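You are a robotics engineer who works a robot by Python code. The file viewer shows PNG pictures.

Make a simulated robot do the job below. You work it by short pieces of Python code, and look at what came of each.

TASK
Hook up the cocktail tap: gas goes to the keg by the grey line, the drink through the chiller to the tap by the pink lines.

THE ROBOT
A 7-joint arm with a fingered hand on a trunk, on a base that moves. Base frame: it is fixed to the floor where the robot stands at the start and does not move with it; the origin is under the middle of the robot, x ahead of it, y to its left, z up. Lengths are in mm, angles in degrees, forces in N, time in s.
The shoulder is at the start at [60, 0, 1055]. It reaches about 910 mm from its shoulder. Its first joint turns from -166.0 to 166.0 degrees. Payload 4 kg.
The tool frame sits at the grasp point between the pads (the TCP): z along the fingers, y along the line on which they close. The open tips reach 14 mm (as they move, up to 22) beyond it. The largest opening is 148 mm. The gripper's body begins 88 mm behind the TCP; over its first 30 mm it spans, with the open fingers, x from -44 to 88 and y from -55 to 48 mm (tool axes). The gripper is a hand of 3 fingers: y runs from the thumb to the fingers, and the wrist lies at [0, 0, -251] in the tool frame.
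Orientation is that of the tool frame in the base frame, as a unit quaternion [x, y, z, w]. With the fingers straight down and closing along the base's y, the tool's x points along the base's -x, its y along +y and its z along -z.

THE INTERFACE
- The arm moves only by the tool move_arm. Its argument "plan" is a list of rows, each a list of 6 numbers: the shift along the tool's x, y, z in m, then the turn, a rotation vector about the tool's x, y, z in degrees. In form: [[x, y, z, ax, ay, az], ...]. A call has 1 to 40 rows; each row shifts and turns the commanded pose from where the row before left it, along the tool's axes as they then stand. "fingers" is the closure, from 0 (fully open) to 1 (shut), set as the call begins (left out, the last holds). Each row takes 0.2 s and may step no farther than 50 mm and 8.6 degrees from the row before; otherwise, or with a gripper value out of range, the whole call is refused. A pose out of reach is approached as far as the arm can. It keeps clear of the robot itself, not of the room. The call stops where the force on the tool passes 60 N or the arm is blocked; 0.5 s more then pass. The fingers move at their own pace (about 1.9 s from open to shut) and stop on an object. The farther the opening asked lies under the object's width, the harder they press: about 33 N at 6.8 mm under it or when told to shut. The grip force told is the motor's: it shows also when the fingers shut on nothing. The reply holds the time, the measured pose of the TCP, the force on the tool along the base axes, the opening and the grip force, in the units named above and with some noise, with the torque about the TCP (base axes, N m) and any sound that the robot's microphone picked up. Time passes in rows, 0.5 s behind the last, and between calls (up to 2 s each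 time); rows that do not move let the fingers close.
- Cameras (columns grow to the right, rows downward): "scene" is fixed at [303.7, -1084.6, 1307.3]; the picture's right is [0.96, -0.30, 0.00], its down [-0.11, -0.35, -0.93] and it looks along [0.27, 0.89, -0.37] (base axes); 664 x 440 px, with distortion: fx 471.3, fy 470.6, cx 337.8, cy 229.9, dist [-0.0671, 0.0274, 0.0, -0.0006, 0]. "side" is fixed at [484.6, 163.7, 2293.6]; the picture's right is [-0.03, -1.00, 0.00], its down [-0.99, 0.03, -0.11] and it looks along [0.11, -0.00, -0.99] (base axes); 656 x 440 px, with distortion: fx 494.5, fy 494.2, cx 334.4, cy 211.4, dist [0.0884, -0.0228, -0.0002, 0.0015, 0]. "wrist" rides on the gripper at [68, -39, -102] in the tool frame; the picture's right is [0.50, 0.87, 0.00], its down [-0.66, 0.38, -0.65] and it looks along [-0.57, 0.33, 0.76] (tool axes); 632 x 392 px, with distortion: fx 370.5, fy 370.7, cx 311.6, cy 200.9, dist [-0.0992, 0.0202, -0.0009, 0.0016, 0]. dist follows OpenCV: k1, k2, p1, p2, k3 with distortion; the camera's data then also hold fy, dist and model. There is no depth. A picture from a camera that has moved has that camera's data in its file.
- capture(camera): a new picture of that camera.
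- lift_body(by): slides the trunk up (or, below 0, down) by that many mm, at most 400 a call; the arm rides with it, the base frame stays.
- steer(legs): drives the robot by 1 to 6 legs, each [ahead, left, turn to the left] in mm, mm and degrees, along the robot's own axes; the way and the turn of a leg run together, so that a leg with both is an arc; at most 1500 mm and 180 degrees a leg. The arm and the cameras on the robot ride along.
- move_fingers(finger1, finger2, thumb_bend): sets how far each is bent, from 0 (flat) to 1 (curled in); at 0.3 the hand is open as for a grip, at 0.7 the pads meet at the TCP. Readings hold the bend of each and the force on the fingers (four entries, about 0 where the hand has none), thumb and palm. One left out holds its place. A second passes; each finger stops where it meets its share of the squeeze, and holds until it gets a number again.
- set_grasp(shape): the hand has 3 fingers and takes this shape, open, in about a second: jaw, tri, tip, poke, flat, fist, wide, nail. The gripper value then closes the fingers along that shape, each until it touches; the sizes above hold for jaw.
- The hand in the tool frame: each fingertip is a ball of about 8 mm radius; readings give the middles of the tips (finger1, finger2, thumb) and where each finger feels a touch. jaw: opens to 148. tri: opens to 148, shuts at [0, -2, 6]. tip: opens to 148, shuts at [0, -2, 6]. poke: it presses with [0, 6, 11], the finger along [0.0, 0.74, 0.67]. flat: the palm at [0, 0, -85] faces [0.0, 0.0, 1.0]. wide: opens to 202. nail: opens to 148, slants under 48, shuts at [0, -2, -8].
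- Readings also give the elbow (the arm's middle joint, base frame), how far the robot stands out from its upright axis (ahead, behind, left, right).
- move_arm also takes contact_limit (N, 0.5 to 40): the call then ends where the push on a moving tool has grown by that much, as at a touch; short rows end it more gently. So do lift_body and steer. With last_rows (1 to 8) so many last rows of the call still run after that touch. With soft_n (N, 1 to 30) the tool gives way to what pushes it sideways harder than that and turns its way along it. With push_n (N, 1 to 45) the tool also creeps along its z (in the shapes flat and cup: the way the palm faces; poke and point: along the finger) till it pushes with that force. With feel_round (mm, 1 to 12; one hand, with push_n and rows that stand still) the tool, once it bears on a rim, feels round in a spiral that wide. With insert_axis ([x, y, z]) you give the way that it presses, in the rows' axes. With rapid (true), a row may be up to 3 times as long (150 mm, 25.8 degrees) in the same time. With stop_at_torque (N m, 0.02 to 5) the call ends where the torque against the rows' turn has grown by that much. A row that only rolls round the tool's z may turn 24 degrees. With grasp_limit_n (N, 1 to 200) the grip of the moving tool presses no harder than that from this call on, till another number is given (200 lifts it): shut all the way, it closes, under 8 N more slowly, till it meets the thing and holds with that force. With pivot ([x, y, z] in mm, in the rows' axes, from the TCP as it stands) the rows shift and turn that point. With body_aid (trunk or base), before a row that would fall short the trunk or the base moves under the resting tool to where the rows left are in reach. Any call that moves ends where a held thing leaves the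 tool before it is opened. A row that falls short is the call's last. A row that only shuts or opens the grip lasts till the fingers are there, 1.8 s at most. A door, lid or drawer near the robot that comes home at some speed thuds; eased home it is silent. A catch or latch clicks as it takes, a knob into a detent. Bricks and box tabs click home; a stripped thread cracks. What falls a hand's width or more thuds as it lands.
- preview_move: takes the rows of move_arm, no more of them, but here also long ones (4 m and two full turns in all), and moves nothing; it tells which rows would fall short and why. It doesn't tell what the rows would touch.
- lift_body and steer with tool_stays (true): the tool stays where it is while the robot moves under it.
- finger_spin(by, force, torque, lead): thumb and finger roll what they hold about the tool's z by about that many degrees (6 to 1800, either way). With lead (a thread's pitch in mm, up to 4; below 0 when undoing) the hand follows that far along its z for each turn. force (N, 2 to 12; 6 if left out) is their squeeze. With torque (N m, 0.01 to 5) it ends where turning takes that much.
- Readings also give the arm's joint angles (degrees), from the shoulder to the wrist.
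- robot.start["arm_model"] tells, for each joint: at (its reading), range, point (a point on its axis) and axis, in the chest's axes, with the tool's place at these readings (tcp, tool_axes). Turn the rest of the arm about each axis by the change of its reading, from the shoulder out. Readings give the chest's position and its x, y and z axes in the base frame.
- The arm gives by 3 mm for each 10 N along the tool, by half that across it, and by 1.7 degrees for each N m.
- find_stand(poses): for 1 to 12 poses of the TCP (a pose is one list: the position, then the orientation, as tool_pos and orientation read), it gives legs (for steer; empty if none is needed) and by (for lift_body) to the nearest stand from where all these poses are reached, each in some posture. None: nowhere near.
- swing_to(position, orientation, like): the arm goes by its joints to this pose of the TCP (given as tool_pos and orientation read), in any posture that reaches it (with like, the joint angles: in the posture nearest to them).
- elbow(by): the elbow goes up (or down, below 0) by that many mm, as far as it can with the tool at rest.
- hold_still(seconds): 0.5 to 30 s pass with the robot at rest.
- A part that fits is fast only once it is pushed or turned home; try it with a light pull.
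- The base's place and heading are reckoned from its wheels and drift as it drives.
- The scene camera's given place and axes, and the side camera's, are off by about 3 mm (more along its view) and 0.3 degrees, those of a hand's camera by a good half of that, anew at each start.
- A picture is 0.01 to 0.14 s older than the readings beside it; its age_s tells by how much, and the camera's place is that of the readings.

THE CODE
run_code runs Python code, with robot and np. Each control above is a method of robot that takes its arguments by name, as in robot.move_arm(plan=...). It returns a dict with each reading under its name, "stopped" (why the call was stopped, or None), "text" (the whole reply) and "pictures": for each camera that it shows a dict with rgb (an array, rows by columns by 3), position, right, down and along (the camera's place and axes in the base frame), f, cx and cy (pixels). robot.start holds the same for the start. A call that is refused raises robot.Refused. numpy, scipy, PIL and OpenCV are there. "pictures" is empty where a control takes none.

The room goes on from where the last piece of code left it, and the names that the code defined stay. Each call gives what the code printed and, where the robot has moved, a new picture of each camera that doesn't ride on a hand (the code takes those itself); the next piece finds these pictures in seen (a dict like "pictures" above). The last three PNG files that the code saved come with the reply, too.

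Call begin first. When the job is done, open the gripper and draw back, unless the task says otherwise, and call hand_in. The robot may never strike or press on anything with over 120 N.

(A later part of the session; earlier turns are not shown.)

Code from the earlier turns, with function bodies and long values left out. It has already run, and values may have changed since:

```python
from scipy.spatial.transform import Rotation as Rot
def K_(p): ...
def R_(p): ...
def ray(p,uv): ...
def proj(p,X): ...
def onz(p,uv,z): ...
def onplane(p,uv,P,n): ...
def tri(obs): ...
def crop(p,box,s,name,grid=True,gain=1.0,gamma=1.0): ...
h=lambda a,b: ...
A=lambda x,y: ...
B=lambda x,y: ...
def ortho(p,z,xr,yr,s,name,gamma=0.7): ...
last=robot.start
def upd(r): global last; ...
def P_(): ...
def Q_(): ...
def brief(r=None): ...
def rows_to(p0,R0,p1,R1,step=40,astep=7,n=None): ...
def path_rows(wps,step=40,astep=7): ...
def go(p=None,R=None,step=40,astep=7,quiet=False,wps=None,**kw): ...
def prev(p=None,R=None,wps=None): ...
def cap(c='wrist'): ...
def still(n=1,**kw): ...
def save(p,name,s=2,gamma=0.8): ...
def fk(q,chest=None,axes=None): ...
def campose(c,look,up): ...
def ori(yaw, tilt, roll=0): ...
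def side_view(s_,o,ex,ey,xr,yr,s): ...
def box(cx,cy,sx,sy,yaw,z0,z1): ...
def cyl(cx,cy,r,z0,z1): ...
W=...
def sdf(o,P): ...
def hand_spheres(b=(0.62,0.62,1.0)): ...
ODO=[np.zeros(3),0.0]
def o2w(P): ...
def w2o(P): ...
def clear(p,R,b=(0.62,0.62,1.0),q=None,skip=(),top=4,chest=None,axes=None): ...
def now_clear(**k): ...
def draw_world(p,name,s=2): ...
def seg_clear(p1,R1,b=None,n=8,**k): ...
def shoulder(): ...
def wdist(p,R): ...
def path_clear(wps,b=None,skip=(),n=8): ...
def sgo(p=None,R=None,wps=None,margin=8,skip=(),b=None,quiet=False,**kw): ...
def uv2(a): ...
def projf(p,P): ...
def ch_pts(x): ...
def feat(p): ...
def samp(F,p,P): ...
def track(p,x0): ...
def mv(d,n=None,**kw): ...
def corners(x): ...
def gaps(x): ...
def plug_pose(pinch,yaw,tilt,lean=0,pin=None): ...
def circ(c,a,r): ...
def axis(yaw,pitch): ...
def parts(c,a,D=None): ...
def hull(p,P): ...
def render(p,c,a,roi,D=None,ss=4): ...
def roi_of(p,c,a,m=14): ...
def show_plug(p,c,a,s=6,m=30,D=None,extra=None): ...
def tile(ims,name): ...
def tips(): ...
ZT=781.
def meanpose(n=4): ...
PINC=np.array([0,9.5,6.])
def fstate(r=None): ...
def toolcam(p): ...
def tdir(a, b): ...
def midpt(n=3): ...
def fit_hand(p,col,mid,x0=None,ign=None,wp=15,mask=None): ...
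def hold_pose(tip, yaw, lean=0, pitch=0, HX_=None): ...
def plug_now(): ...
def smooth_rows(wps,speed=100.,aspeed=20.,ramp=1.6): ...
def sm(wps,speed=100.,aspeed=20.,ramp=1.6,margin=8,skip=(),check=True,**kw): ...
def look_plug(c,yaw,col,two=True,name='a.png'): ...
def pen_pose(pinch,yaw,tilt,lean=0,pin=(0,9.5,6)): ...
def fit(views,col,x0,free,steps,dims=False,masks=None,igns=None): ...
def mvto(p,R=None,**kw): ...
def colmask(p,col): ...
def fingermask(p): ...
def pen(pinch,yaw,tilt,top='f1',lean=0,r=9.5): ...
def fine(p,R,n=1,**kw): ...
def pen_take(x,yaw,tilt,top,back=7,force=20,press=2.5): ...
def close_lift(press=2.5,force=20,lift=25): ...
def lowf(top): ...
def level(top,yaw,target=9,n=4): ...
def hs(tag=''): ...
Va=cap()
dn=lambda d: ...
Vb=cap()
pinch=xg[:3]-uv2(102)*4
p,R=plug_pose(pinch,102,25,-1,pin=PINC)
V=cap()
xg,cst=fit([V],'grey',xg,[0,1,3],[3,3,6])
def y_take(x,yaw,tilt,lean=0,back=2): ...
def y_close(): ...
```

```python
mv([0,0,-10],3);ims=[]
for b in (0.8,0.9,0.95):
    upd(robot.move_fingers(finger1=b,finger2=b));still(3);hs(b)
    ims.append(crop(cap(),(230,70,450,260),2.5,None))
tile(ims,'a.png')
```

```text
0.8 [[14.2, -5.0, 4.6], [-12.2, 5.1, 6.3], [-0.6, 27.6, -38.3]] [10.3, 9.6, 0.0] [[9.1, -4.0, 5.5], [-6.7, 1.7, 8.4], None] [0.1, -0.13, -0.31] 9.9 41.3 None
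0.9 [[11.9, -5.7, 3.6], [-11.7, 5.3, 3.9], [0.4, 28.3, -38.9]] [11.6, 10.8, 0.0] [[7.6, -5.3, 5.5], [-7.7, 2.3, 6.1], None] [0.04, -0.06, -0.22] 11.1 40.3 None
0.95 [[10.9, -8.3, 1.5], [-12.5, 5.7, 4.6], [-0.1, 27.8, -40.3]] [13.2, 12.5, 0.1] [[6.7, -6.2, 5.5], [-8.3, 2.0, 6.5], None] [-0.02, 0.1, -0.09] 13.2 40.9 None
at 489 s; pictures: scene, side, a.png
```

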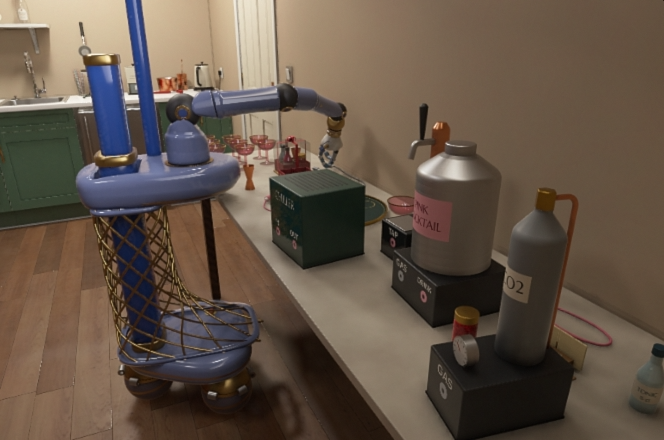

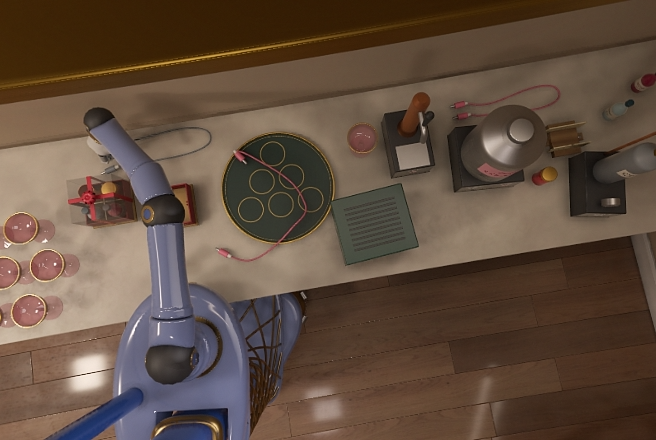

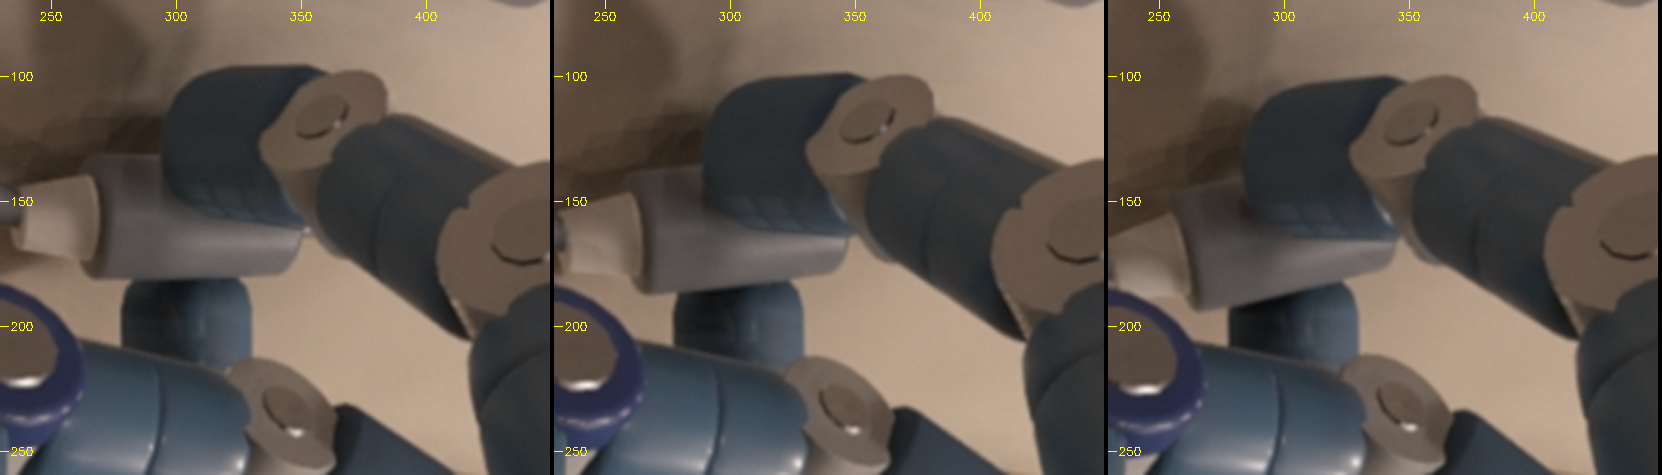

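```python
R=Rot.from_euler('z',-22,degrees=True)*Q_()
sgo([858,815,806],R,step=8,astep=4,skip=['table'],margin=4)
r=mv([0,0,-20],14,contact_limit=3);print(P_())
upd(robot.move_fingers(finger1=0.6,finger2=0.6));hs()
mvto(P_()+[-4,0,50],None,step=8)
V=cap();c=P_()+[0,8,0];xg,cst=fit([V],'grey',[858,812,789.5,105,0],[0,1,3],[5,5,12]);print(xg,cst)
tile([show_plug(V,xg[:3],axis(*xg[3:5]),3,90)],'b.png')
```

```text
at [857.8 814.4 804.7] q [10.9, 74.5, 53.4, 69.3, -45.1, 47.3, -46.2] F [-0.3, 0.5, -0.2] path [(12, 'wall', 'palm', 0.12), (35, 'gift', 'cam', 0.12)] now [(16, 'wall', 'f2'), (37, 'gift', 'cam')]
[858.9 814.7 796.8]
 [[24.7, 11.7, 5.6], [-24.5, 12.8, 6.0], [0.4, 28.2, -38.0]] [0.1, 0.0, 0.0] None [-0.05, -0.21, 0.61] 0.0 37.4 None
[858.5 818.4 789.5 119.3   0. ] 399.2
at 495 s; pictures: scene, side, b.png
```

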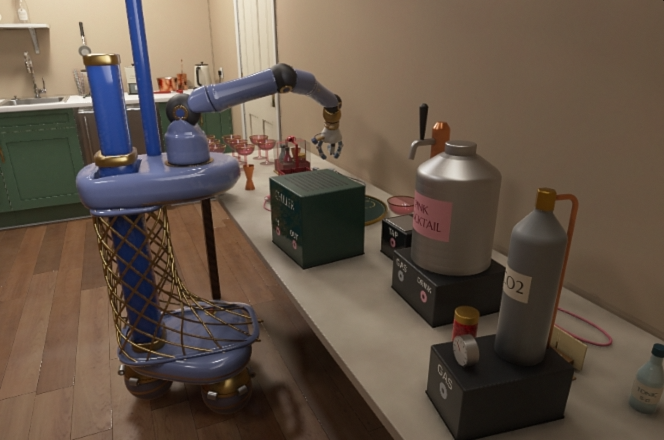

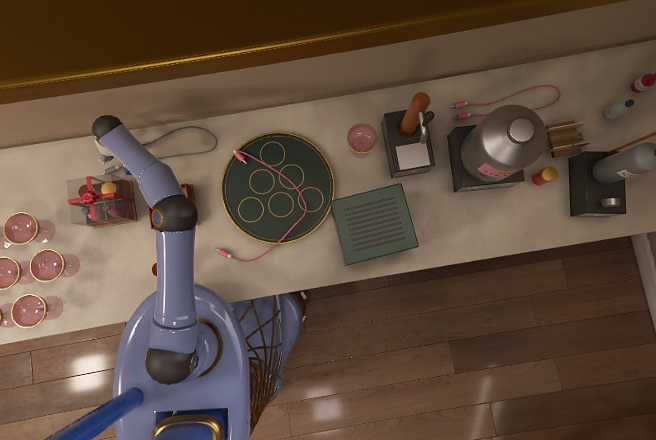

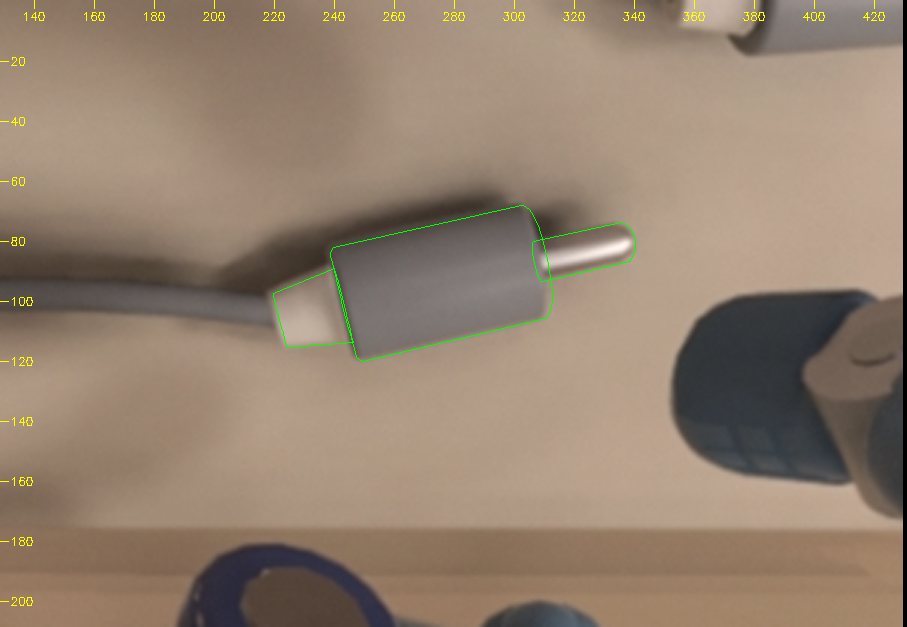

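```python
sgo(P_()+[-15,-15,130],None)
upd(robot.set_grasp(shape='jaw'));still(6,fingers=0.74);print(last['fingertips'])
def xpose(x,back=3,z=791,flip=False,yaw=None):
    yw=x[3] if yaw is None else yaw
    R=ori(yw+(180 if flip else 0),0,0);c=x[:3]-uv2(x[3])*back;c[2]=z
    return c-R.apply([0,-5,6]),R
p,R=xpose(xg);print(clear(p,R,last['bend'],skip=['table']),wdist(p,R))
sgo(wps=[(p+[-15,0,190],R),(p+[0,0,120],R),(p+[0,0,35],R)],step=25,margin=4)
V=cap();xg,cst=fit([V],'grey',xg,[0,1,3],[3,3,6]);print(xg,cst)
tile([show_plug(V,xg[:3],axis(*xg[3:5]),3,60)],'b.png')
```

```text
at [840.2 798.4 977.1] q [17.1, 58.0, 61.4, 74.4, -37.1, 59.5, -45.3] F [-1.0, 0.0, -0.5] path [(12, 'wall', 'f2', 0.12), (33, 'gift', 'f1', 0.12)] now [(26, 'wall', 'f2'), (75, 'gift', 'f1tip')]
[[23.1, 14.1, 5.0], [-23.5, 14.4, 5.7], [-0.3, -27.0, 6.3]]
[(4, 'wall', 'f2'), (15, 'gift', 'cam'), (85, 'redbox', 'th'), (259, 'tray', 'th')] 636.348075029533
at [863.9 818.5 830.3] q [-9.6, 73.6, 36.6, 46.6, -37.8, 68.8, 8.9] F [0.1, -0.1, -0.2] path [(4, 'wall', 'f2', 2.0), (28, 'gift', 'cam', 3.0)] now [(4, 'wall', 'f2'), (28, 'gift', 'cam')]
[857.2 817.7 789.5 118.5   0. ] 374.4
at 505 s; pictures: scene, side, b.png
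```

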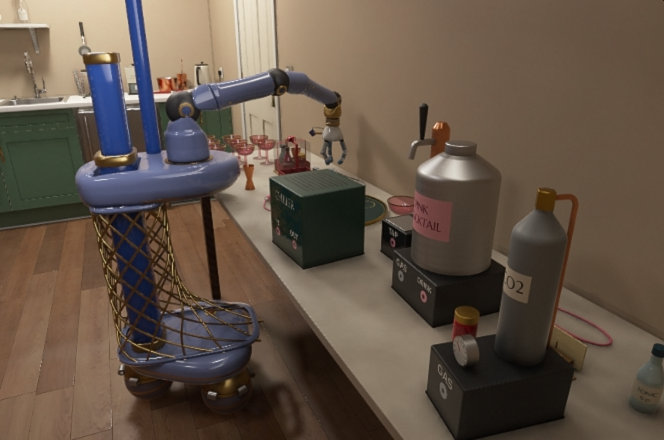

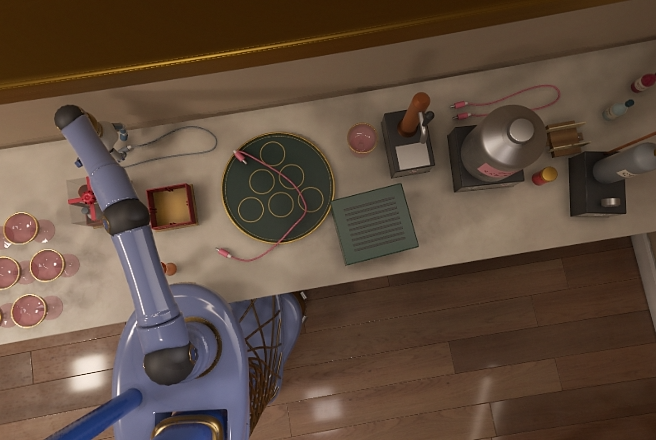

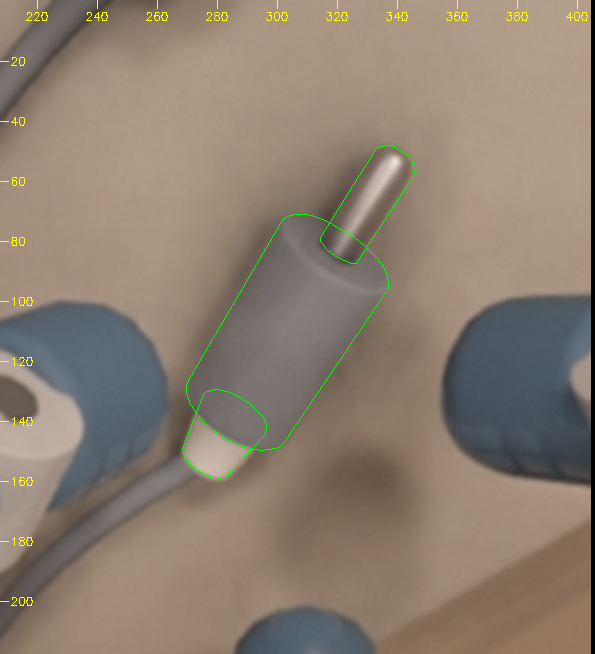

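```python
def x_take(x,back=3,flip=False):
    p,R=xpose(x,back,flip=flip)
    fine(p+[0,0,18],R,2,contact_limit=5)
    r=mv([0,0,-26],17,contact_limit=4);print('touch',tips(),r.get('touch'),P_()-p)
    Va=cap()
    r=still(10,fingers=1.0,grasp_limit_n=20);hs('shut');still(5);hs('wait');Vb=cap()
    r=mv([0,0,25],8);print(r['stopped']);still(3);hs('up');Vc=cap()
    tile([crop(v,(200,50,420,260),2.5,None) for v in (Va,Vb,Vc)],'a.png')
x_take(xg)
```

```text
touch [[864.1 844.6 789.8]
 [886.5 803.8 789.1]
 [839.1 804.5 788.7]] [None, [-22.0, 14.4, 14.5], None] [-0.4  0.1 -2.1]
shut [[8.0, 6.2, 2.3], [-6.5, 4.7, 2.9], [0.0, -17.1, 5.3]] [10.6, 9.1, 18.8] [[7.4, 0.9, 3.8], [-6.9, 0.5, 3.6], [-0.1, -15.8, 4.8]] [0.36, -0.04, 1.24] 16.4 18.3 None
wait [[8.0, 6.2, 2.3], [-6.0, 4.4, 2.5], [0.0, -17.1, 5.3]] [14.4, 11.5, 24.3] [[6.9, 1.3, 3.4], [-5.1, -0.9, 3.4], [-0.3, -16.7, 4.7]] [0.15, 0.15, 0.2] 20.0 18.2 None
None
up [[5.1, 7.1, 1.6], [-5.5, 3.6, 0.5], [0.0, -17.1, 5.3]] [16.6, 16.9, 17.9] [[3.0, 3.4, 2.9], [-2.5, 2.7, 2.0], [0.6, -14.7, 4.3]] [0.17, -0.09, 0.06] 20.1 18.9 None
at 521 s; pictures: scene, side, a.png
```

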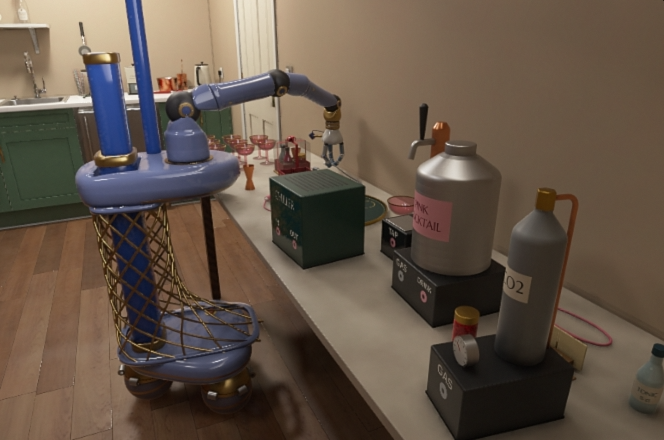

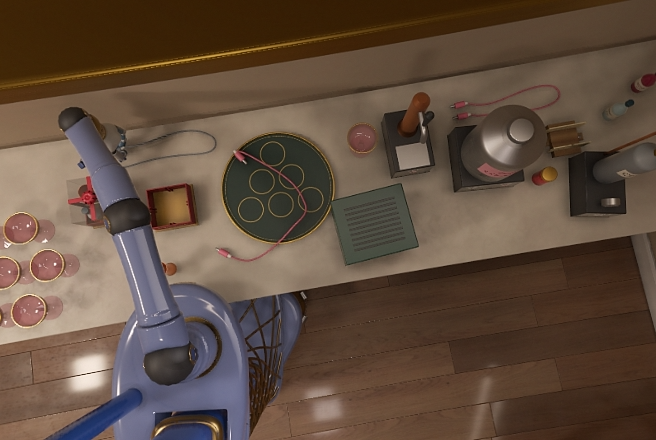

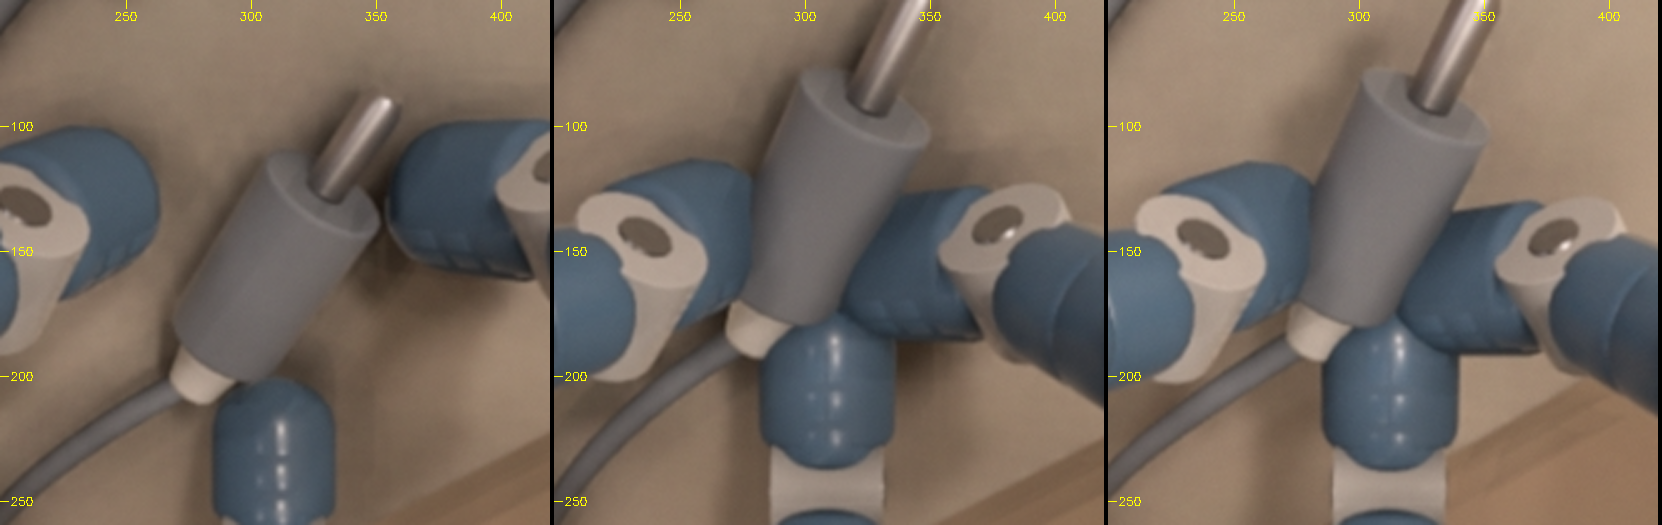

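```python
sm([([845,810,960],ori(110,5,0)),([825,830,1150],ori(70,40,0))],speed=70,margin=3);hs()
r=upd(robot.lift_body(by=45));print(last['trunk travel left (down, up)'])
sm([([825,850,1400],ori(35,75,0))],speed=70);hs()
```

```text
at [ 824.2  832.7 1152.2] q [22.4, 35.4, 55.8, 79.5, 0.6, 50.2, 40.1] path [(12, 'wall', 'palm', 0.12), (29, 'gift', 'cam', 0.12)] now [(66, 'wall', 'f1'), (232, 'gift', 'thtip')]
 [[5.1, 7.1, 1.6], [-5.5, 3.6, 0.5], [0.0, -17.1, 5.3]] [17.0, 0.1, 17.8] [[2.5, 3.4, 1.8], None, [0.3, -15.6, 4.8]] None 20.2 18.8 None
[-587.0, 3.0]
at [ 827.9  849.7 1393.1] q [50.2, 8.1, 79.1, 98.8, 31.9, 6.5, 49.1] path [(70, 'wall', 'f1', 0.12), (301, 'gift', 'thtip', 0.12)] now [(75, 'wall', 'f2tip'), (298, 'jigger', 'upper')]
 [[0.7, 7.4, 0.0], [-11.5, 5.7, 3.7], [0.0, -17.1, 5.3]] [12.7, 20.3, 17.8] [[-1.5, 3.9, 1.9], [-6.9, 2.6, 4.0], [-0.3, -14.0, 4.4]] None 20.3 17.7 None
at 535 s; pictures: scene, side
```

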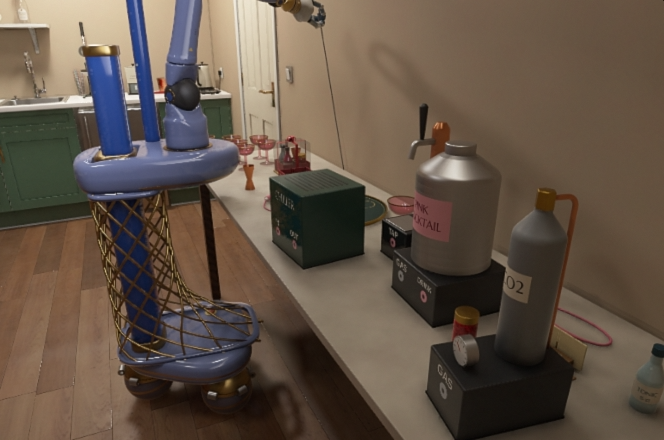

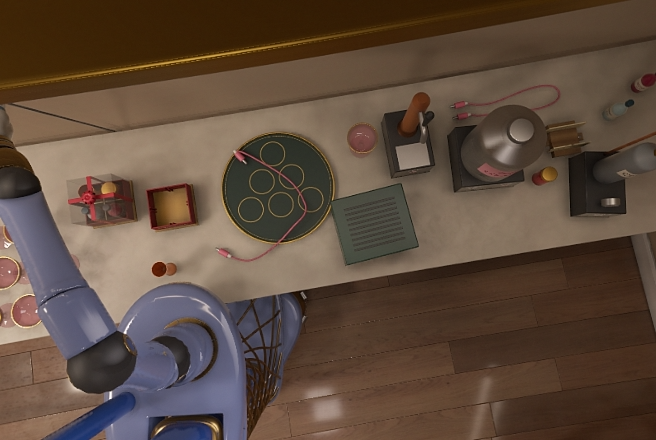

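```python
print('entry',onz(seen['side'],(117,131),ZT))
r=still(4);hs()
sm([([870,838,1400],ori(10,85,0))],speed=40);r=still(5);hs()
V=cap();save(V,'a.png',1.5)
s_=cap('side');crop(s_,(0,70,200,240),5,'b.png',gamma=0.7);
```

```text
entry [930.8 820.7 781. ]
 [[-0.8, 8.0, 0.3], [-11.5, 5.7, 3.7], [0.0, -17.1, 5.3]] [13.0, 20.2, 17.7] [[-1.6, 4.1, 1.7], [-6.9, 3.8, 3.6], [0.0, -14.8, 5.2]] [3.53, -0.2, -22.53] 19.9 17.7 None
at [ 871.4  838.5 1404. ] q [-17.6, 9.3, 18.2, 96.6, 68.2, -28.9, 23.4] path [(34, 'wall', 'f2tip', 1.0), (447, 'gift', 'f2', 0.12)] now [(33, 'wall', 'thtip'), (298, 'jigger', 'upper')]
 [[-3.6, 7.8, -2.5], [-15.2, 6.6, 4.7], [0.0, -17.1, 5.3]] [10.6, 20.9, 18.4] [[-4.9, 3.6, 5.9], [-11.9, 2.8, 4.9], [-0.3, -14.9, 4.5]] [2.23, 0.15, -25.38] 20.0 17.8 None
at 541 s; pictures: scene, side, a.png, b.png
```

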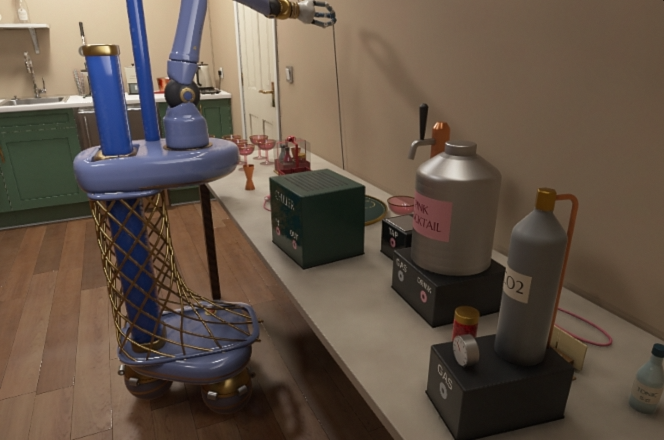

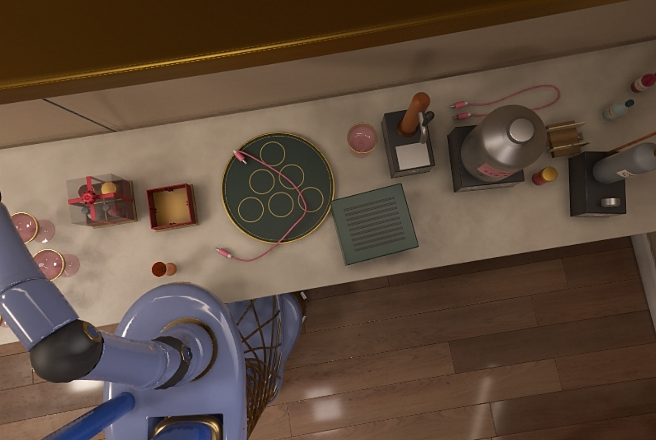

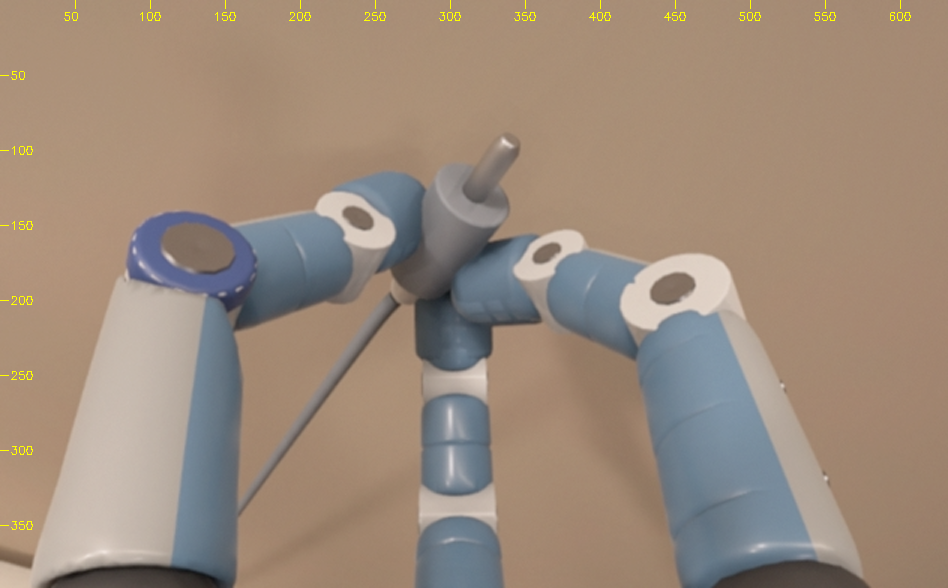

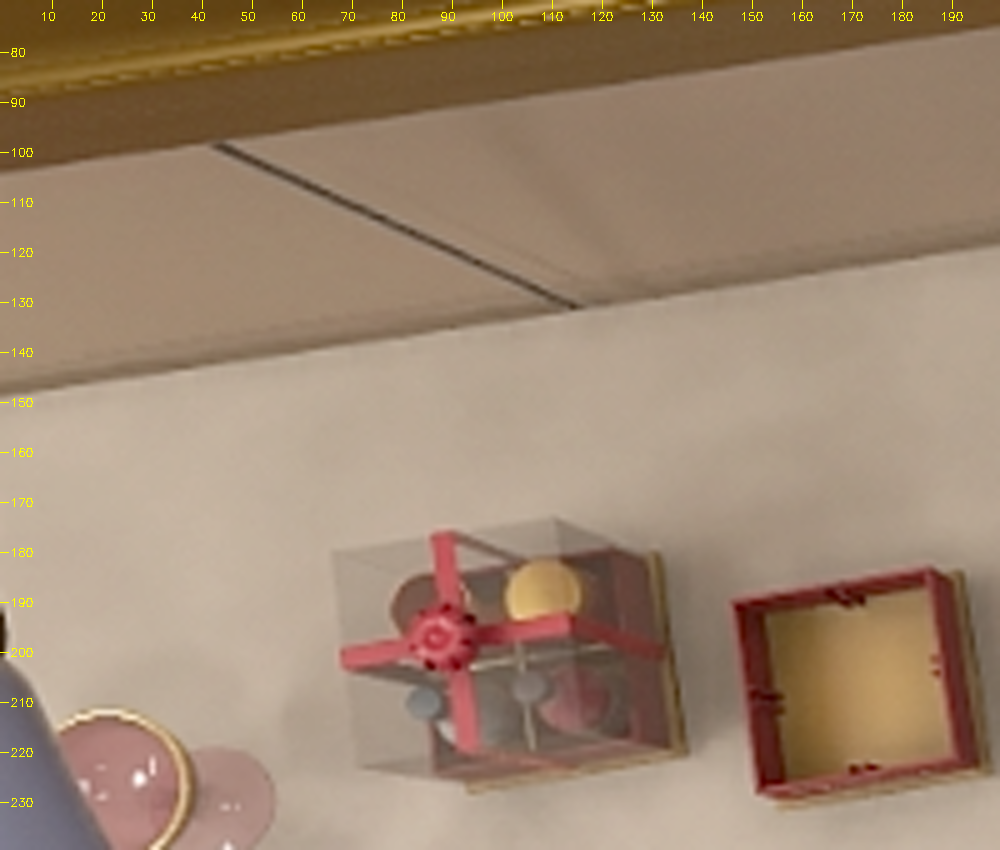

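```python
for i in range(5):
    r=mv([0,0,-8],2);r=still(3);print(P_(),r['mean force'],r['stopped'])
    if r['mean force'][2]>-1.0: break
hs()
s_=cap('scene');crop(s_,(190,150,400,330),5,'b.png',gamma=0.6);
```

```text
[ 869.7  838.7 1398.8] [1.81, 0.1, -18.35] None
[ 868.5  838.3 1391.8] [1.02, 0.12, -10.92] None
[ 866.4  837.8 1385.7] [0.16, 0.04, -4.67] None
[ 866.1  838.  1379.8] [0.14, -0.3, -0.37] None
 [[-1.9, 8.0, -0.7], [-13.6, 5.7, 5.1], [0.0, -17.1, 5.3]] [12.5, 16.9, 17.8] [[-3.7, 4.0, 5.5], [-8.8, 3.0, 5.6], [0.1, -14.8, 4.7]] [0.14, -0.3, -0.37] 20.3 18.0 None
at 548 s; pictures: scene, side, b.png
```

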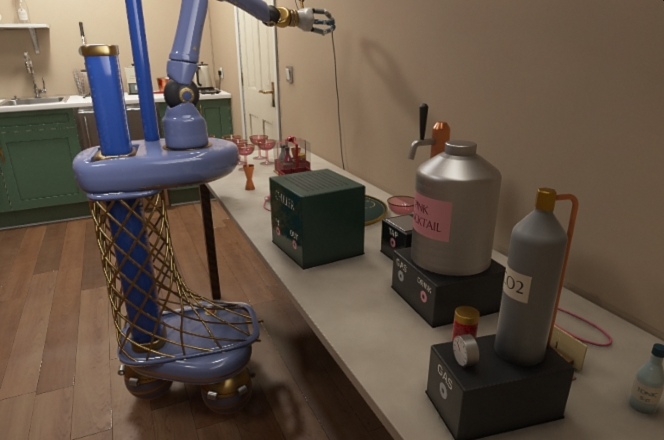

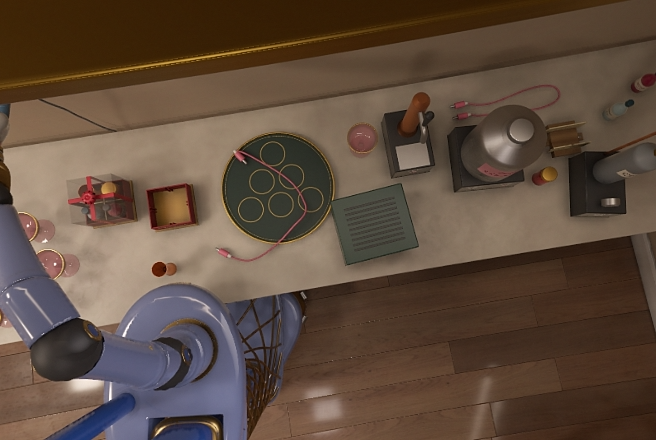

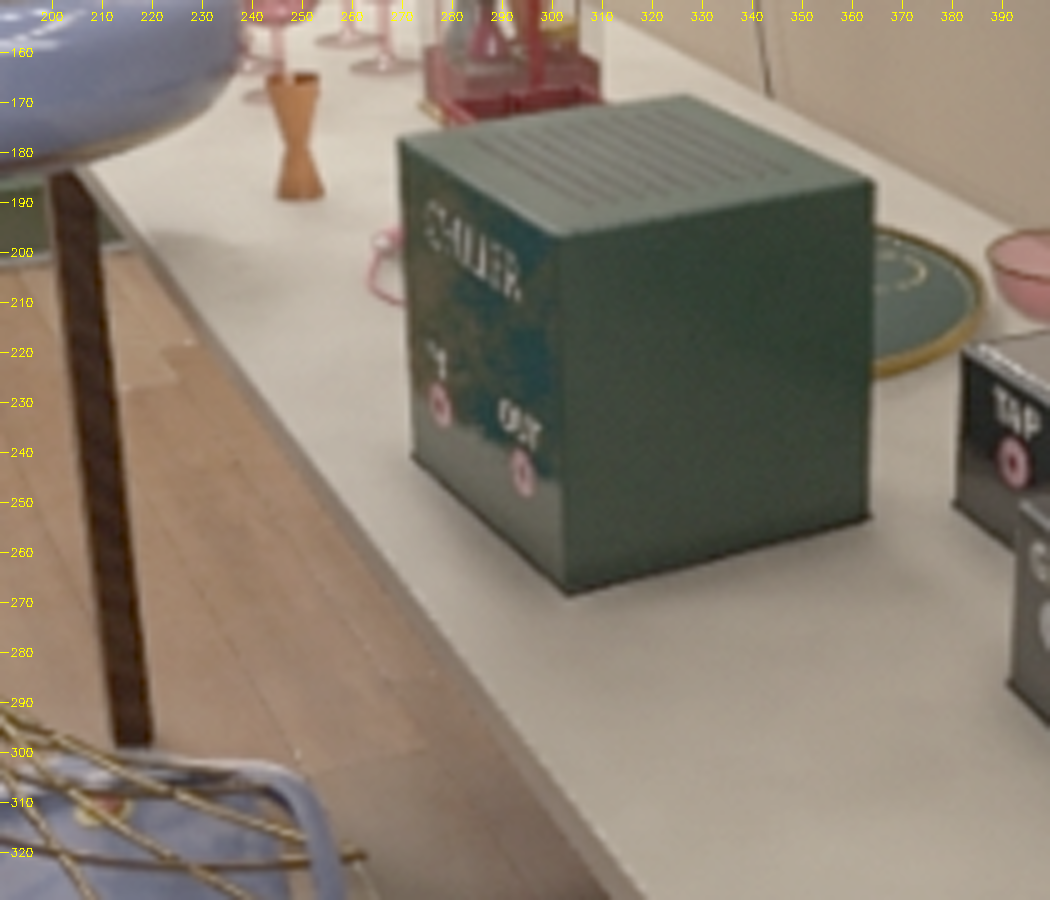

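```python
nW=uv2(8.5)
mv([0,0,-20],4)
Rw=ori(8.5,90,0)
sm([(P_()+nW*15,Rw)],speed=30,margin=4)
r=mv(nW*60,40,contact_limit=3.0);print(r['stopped']);r=still(4);print(P_(),r['mean force'],tips())
PW=P_()
edge_pt=np.array([913.7,868,0]);print('TCP beyond table edge',(PW-edge_pt)@nW)
mv(-nW*3,1);r=still(4);print(P_(),r['mean force']);hs()
```

```text
at [ 882.   839.  1355.6] q [-17.3, 15.1, 19.4, 102.6, 47.4, -40.2, 44.9] path [(22, 'wall', 'f2tip', 1.0), (395, 'gift', 'palm', 1.0)] now [(22, 'wall', 'f2tip'), (300, 'jigger', 'upper')]
stopped in row 33: the force on the tool changed by as much as was asked; the commanded pose now lies on the row's line, as far along as the tool got
[ 926.1  846.3 1354.5] [-1.0, -0.23, -0.58] [[ 925.5  837.7 1351.1]
 [ 931.8  842.2 1340.5]
 [ 929.4  863.8 1353.9]]
TCP beyond table edge 9.056332484175188
[ 923.1  844.8 1353.9] [-0.29, -0.17, -0.29]
 [[-3.4, 8.4, -1.8], [-14.0, 4.9, 5.0], [-0.7, -16.9, 5.7]] [7.6, 11.4, 14.0] [[-4.6, 3.3, 5.2], [-9.9, 1.9, 4.7], [-0.1, -14.9, 4.4]] [-0.29, -0.17, -0.29] 14.3 17.8 None
at 562 s; pictures: scene, side
```

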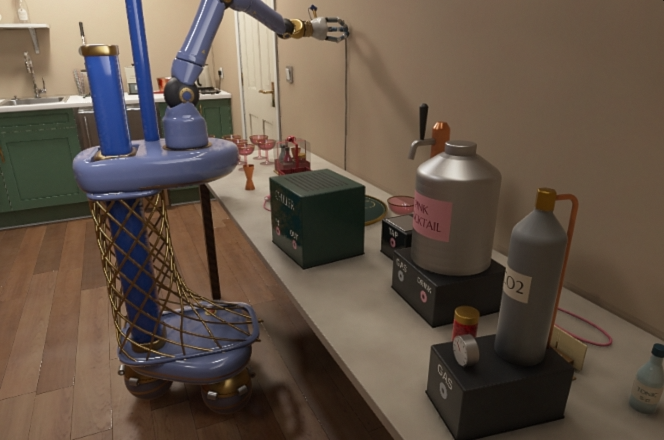

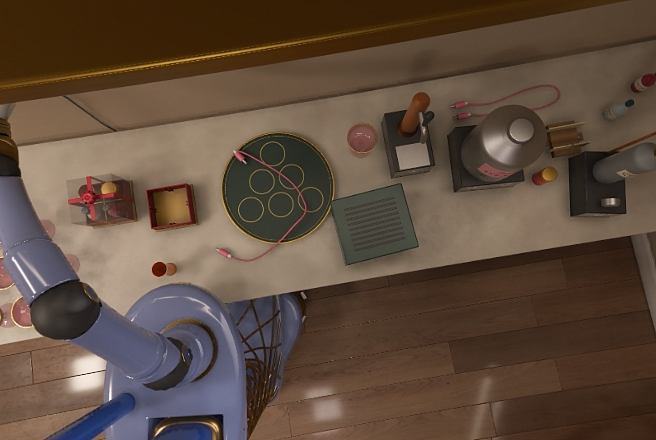

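```python
still(5,fingers=1.0,grasp_limit_n=20);hs()
mv(nW*1.5,1)
upd(robot.hold_still(seconds=4))
r=mv([0,0,75],38,contact_limit=2.5);print(r['stopped']);r=still(4);print(P_(),r['mean force'],(P_()-edge_pt)@nW)
```

```text
[[-2.9, 8.2, -1.3], [-14.0, 4.9, 5.0], [0.6, -16.7, 5.1]] [8.3, 11.3, 13.7] [[-3.6, 2.9, 4.9], [-9.5, 2.0, 4.8], [0.2, -14.6, 4.9]] [-0.05, 0.05, -0.38] 14.4 17.8 None
None
[ 926.2  845.7 1431.5] [-0.21, -0.09, -0.62] 9.06654842383365
at 578 s; pictures: scene, side
```

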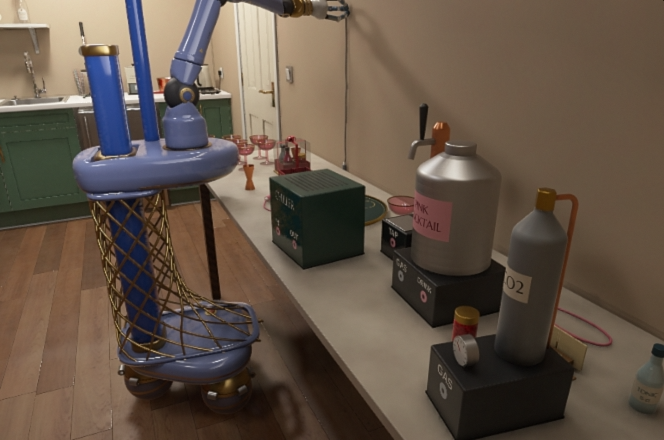

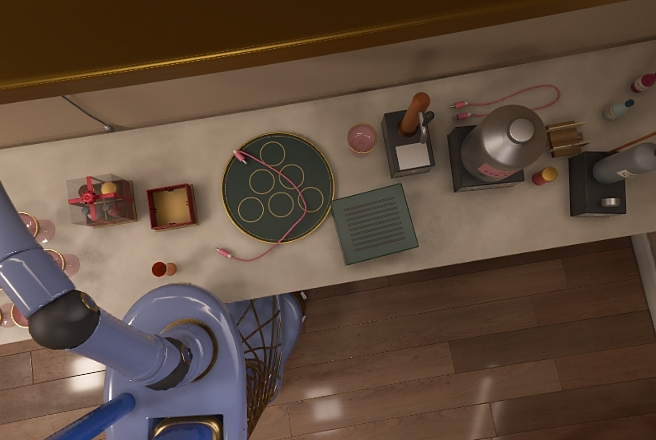

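```python
W['wall']=box(1058+101,0,200,4000,7.8,0,2500)
r=mv([0,0,50]-nW*4,20,contact_limit=3);print(r['stopped']);r=still(3);print(r['mean force'])
sm([([880,825,1530],ori(8,95,0)),([860,720,1680],ori(5,108,0)),([790,600,1680],ori(0,108,0))],speed=60,margin=2,contact_limit=None) if False else sm([([880,825,1530],ori(8,95,0)),([860,720,1680],ori(5,108,0)),([790,600,1680],ori(0,108,0))],speed=60,margin=2)
r=still(3);hs()
```

```text
None
[-0.02, 0.07, -0.41]
at [ 790.7  599.2 1681.1] q [-7.4, -11.9, -0.6, 87.6, 61.0, -7.7, 26.5] path [(5, 'wall', 'f2tip', 0.12), (526, 'gift', 'wrist', 0.12)] now [(160, 'wall', 'f2tip'), (300, 'jigger', 'upper')]
 [[-2.2, 8.4, -1.0], [-13.6, 6.0, 6.2], [0.6, -16.7, 5.1]] [7.4, 10.4, 11.8] [[-4.4, 3.8, 4.8], [-10.3, 3.1, 5.1], [-0.1, -13.5, 4.9]] [-0.17, -0.08, -0.8] 14.1 16.8 None
at 594 s; pictures: scene, side
```

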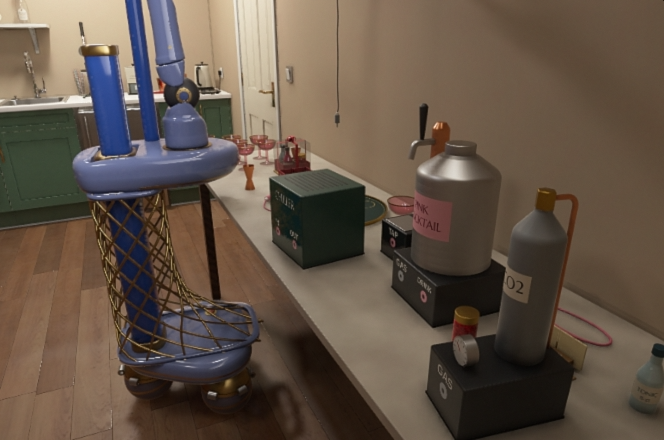

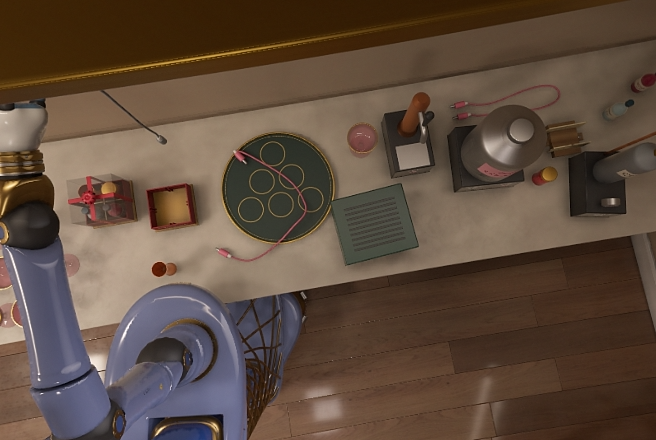

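```python
print('tip',tri([(seen['scene'],(337,127)),(seen['side'],(165,142))]))
t0=last['clock']
r=upd(robot.steer(legs=[[-160,-200,0]],contact_limit=20));print(r['robot x, y, heading'],r['stopped'],P_(),r['clock']-t0);hs()
```

```text
tip (array([ 825.4,  596.8, 1015.7]), [3.8, 3.8])
[64.9, 358.0, 0.5] None [ 631.2  397.7 1682. ] 6.899999999999977
 [[-2.2, 8.4, -1.0], [-14.0, 4.4, 4.6], [0.6, -16.7, 5.1]] [7.6, 10.3, 11.8] [[-3.5, 3.7, 5.1], [-10.4, 3.1, 4.7], [0.9, -14.2, 5.2]] None 13.9 16.4 None
at 601 s; pictures: scene, side
```

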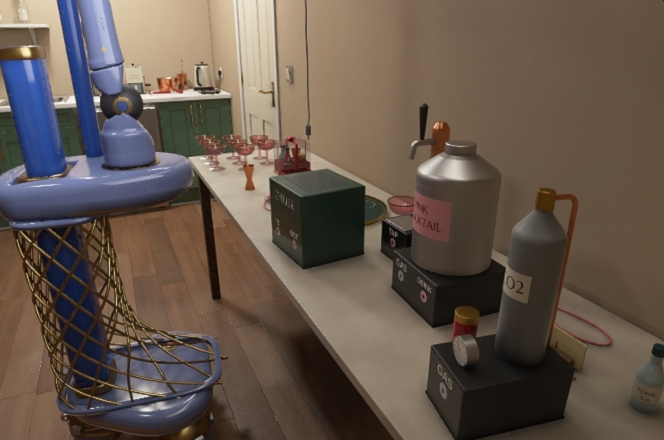

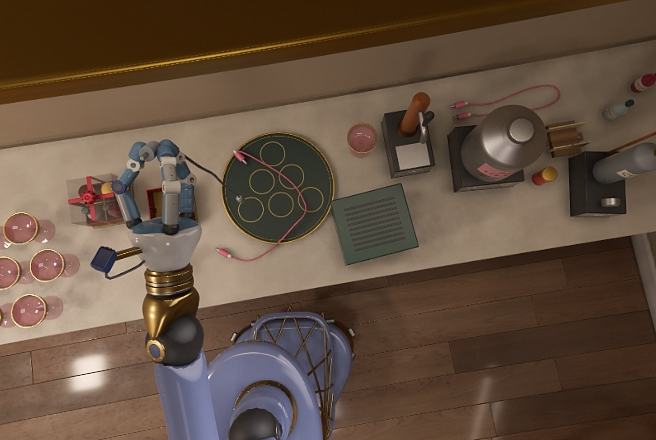

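```python
r=upd(robot.steer(legs=[[-45,-720,0]],contact_limit=20));print(r['robot x, y, heading'],r['stopped'],P_());hs()
upd(robot.hold_still(seconds=2))
s_=cap('scene');crop(s_,(200,60,520,330),4,'a.png',gamma=0.7);
```

```text
[22.0, -369.5, 0.6] None [ 590.5 -330.9 1681.4]
 [[-2.2, 8.4, -1.0], [-13.4, 4.2, 5.7], [0.6, -16.7, 5.1]] [8.4, 10.0, 12.0] [[-4.5, 3.8, 4.9], [-8.7, 3.3, 4.9], [0.4, -14.4, 4.7]] None 14.0 16.3 None
at 619 s; pictures: scene, side, a.png
```

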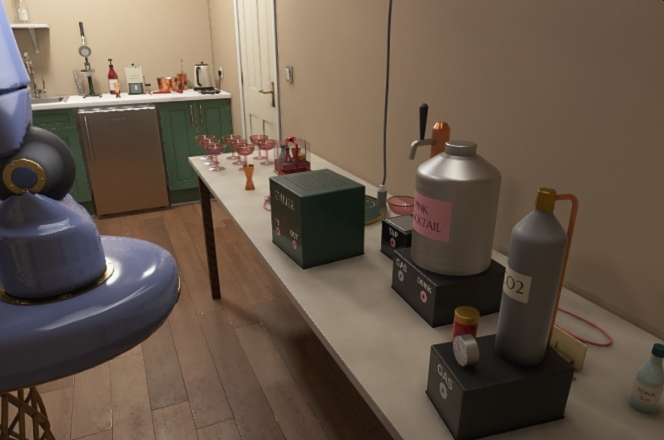

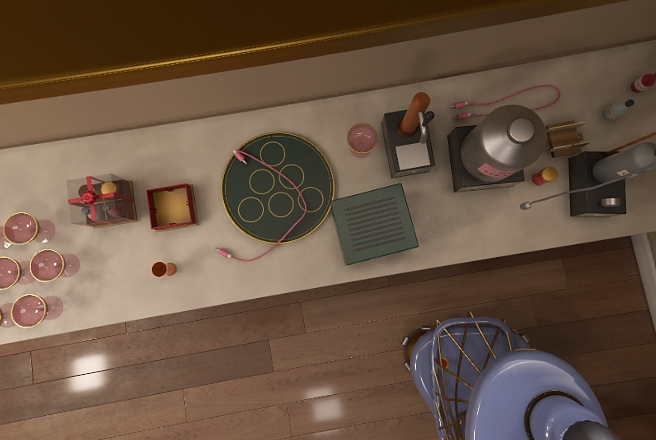

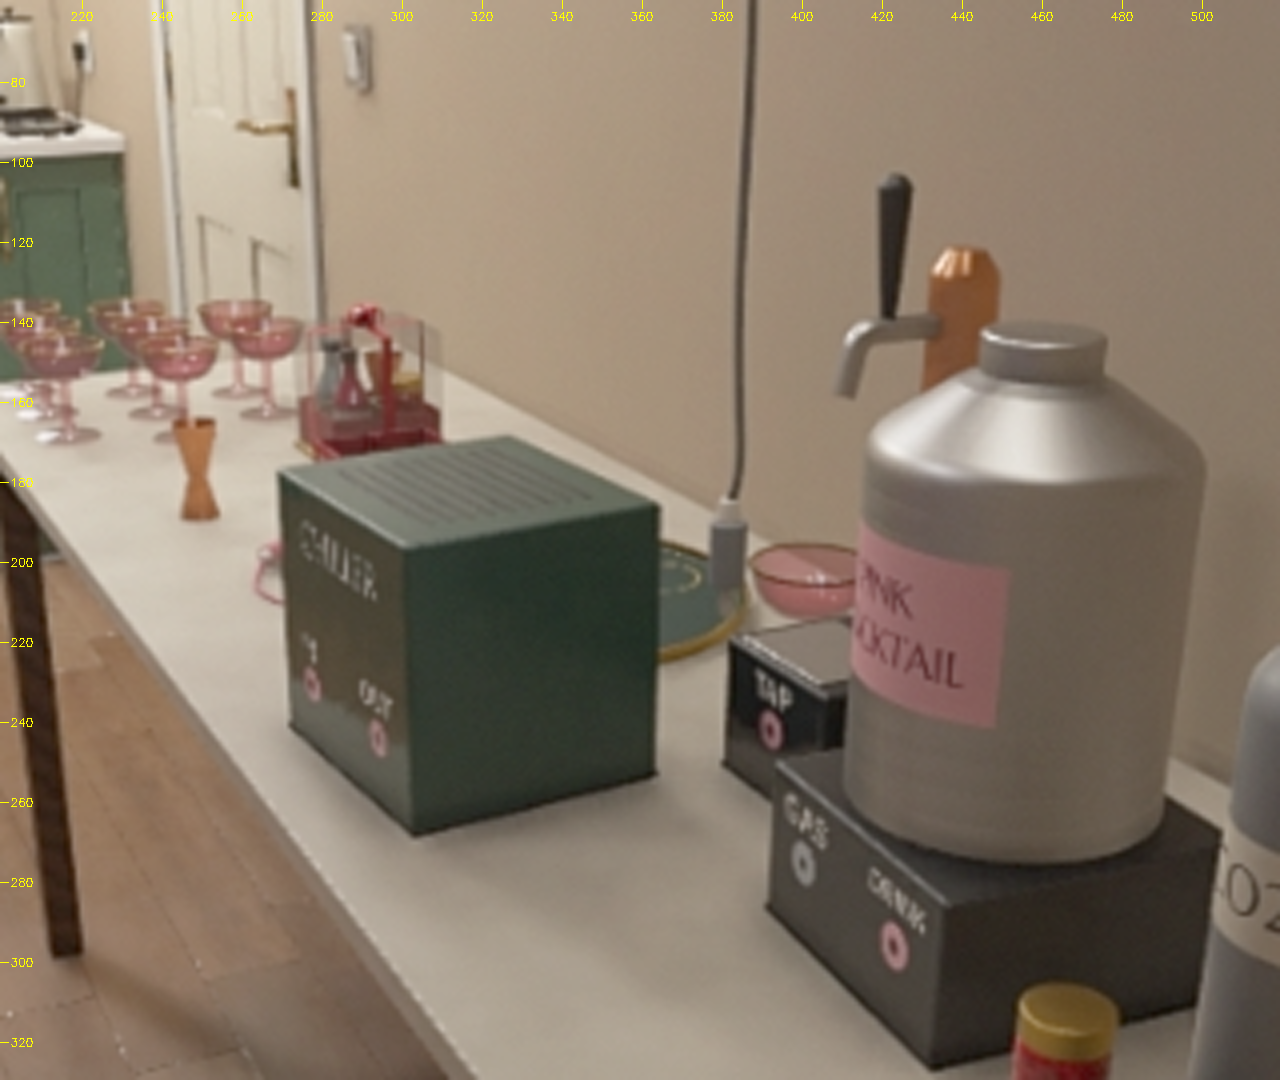

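```python
tp,e=tri([(s_,(382,211)),(seen['side'],(524,207))]);print(tp,e,P_(),tp-P_())
OFF=(tp-P_())*[1,1,0]
ODO[0]=np.array([OFF[0]-24,OFF[1]-27,0]);print(ODO)
Gp=np.array([(735,-120),(600,-105),(555,-150),(570,-205),(655,-225),(668,-285),(590,-325),(580,-385),(620,-440)],float)
S=np.r_[0,np.cumsum(np.linalg.norm(np.diff(Gp,axis=0),axis=1))];print(S)
wps=[]
for g,s in zip(Gp,S):
    f=s/S[-1];z=1440-(1440-800)*f
    wps.append((np.array([g[0],g[1],z])-ODO[0]-np.array([24,27,0])*(1-f),ori(-50*f**2,95*(1-f),0)))
pre=[(np.array([610,-170,1680])-OFF,ori(0,108,0)),(np.array([690,-130,1600])-OFF,ori(0,100,0)),(wps[0][0]+[0,0,50],wps[0][1])]
print(path_clear(pre+wps));print(robot.preview_move(plan=path_rows(pre+wps,100,24))['text'])
```

```text
[ 625.5 -326.8 1017.7] [1.6, 1.6] [ 590.5 -330.9 1681.4] [  35.     4.1 -663.7]
[array([ 11. , -22.9,   0. ]), 0.0]
[  0.  135.8 199.5 256.5 343.8 405.2 492.9 553.7 621.7]
[(5, 'table', 'f2tip', 12.0), (36, 'jar', 'cam', 12.0), (37, 'keg', 'thtip', 9.0)]
every row is in reach
fingertips at the last pose, as now bent (base frame): [[604.0, -423.0, 800.0], [599.0, -412.0, 793.0], [624.0, -410.0, 794.0]]
at 619 s; pictures: scene, side
```

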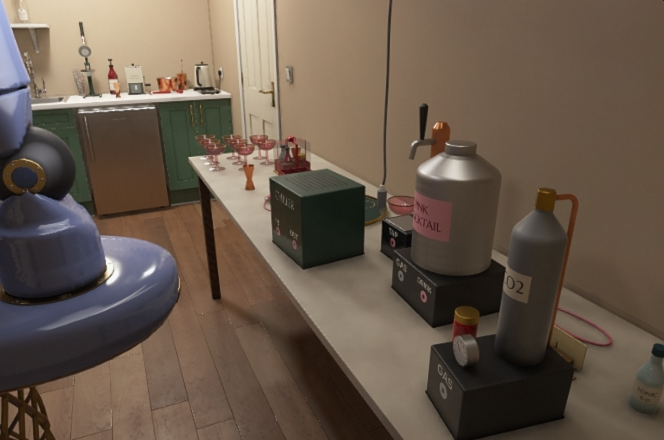

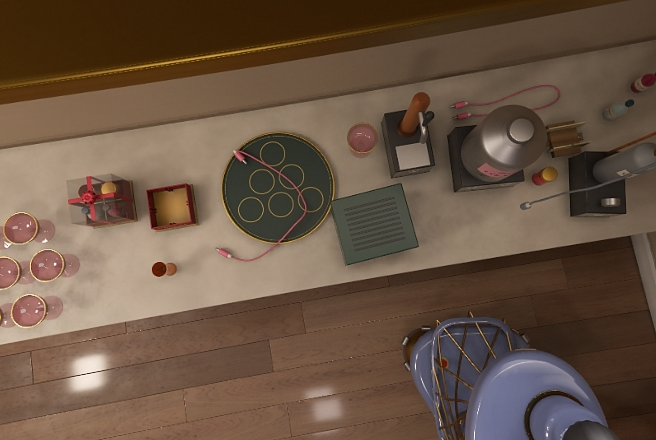

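```python
sm(pre,speed=50);upd(robot.hold_still(seconds=2));hs()
V=cap();draw_world(V,'a.png',1.5)
```

```text
at [ 702.1 -126.2 1489.3] q [-13.4, 14.6, 24.4, 83.5, 67.4, -40.3, 17.1] path [(297, 'spout', 'f2', 3.0), (342, 'kegcap', 'f2', 3.0)] now [(296, 'spout', 'f2'), (340, 'kegcap', 'f2')]
 [[-2.3, 7.8, -2.3], [-13.8, 4.8, 5.1], [0.6, -16.7, 5.1]] [10.3, 9.5, 13.1] [[-3.8, 3.6, 5.2], [-9.4, 3.1, 4.9], [-0.1, -14.1, 5.2]] [-0.21, -0.08, -0.49] 14.1 17.2 None
at 632 s; pictures: scene, side, a.png
```

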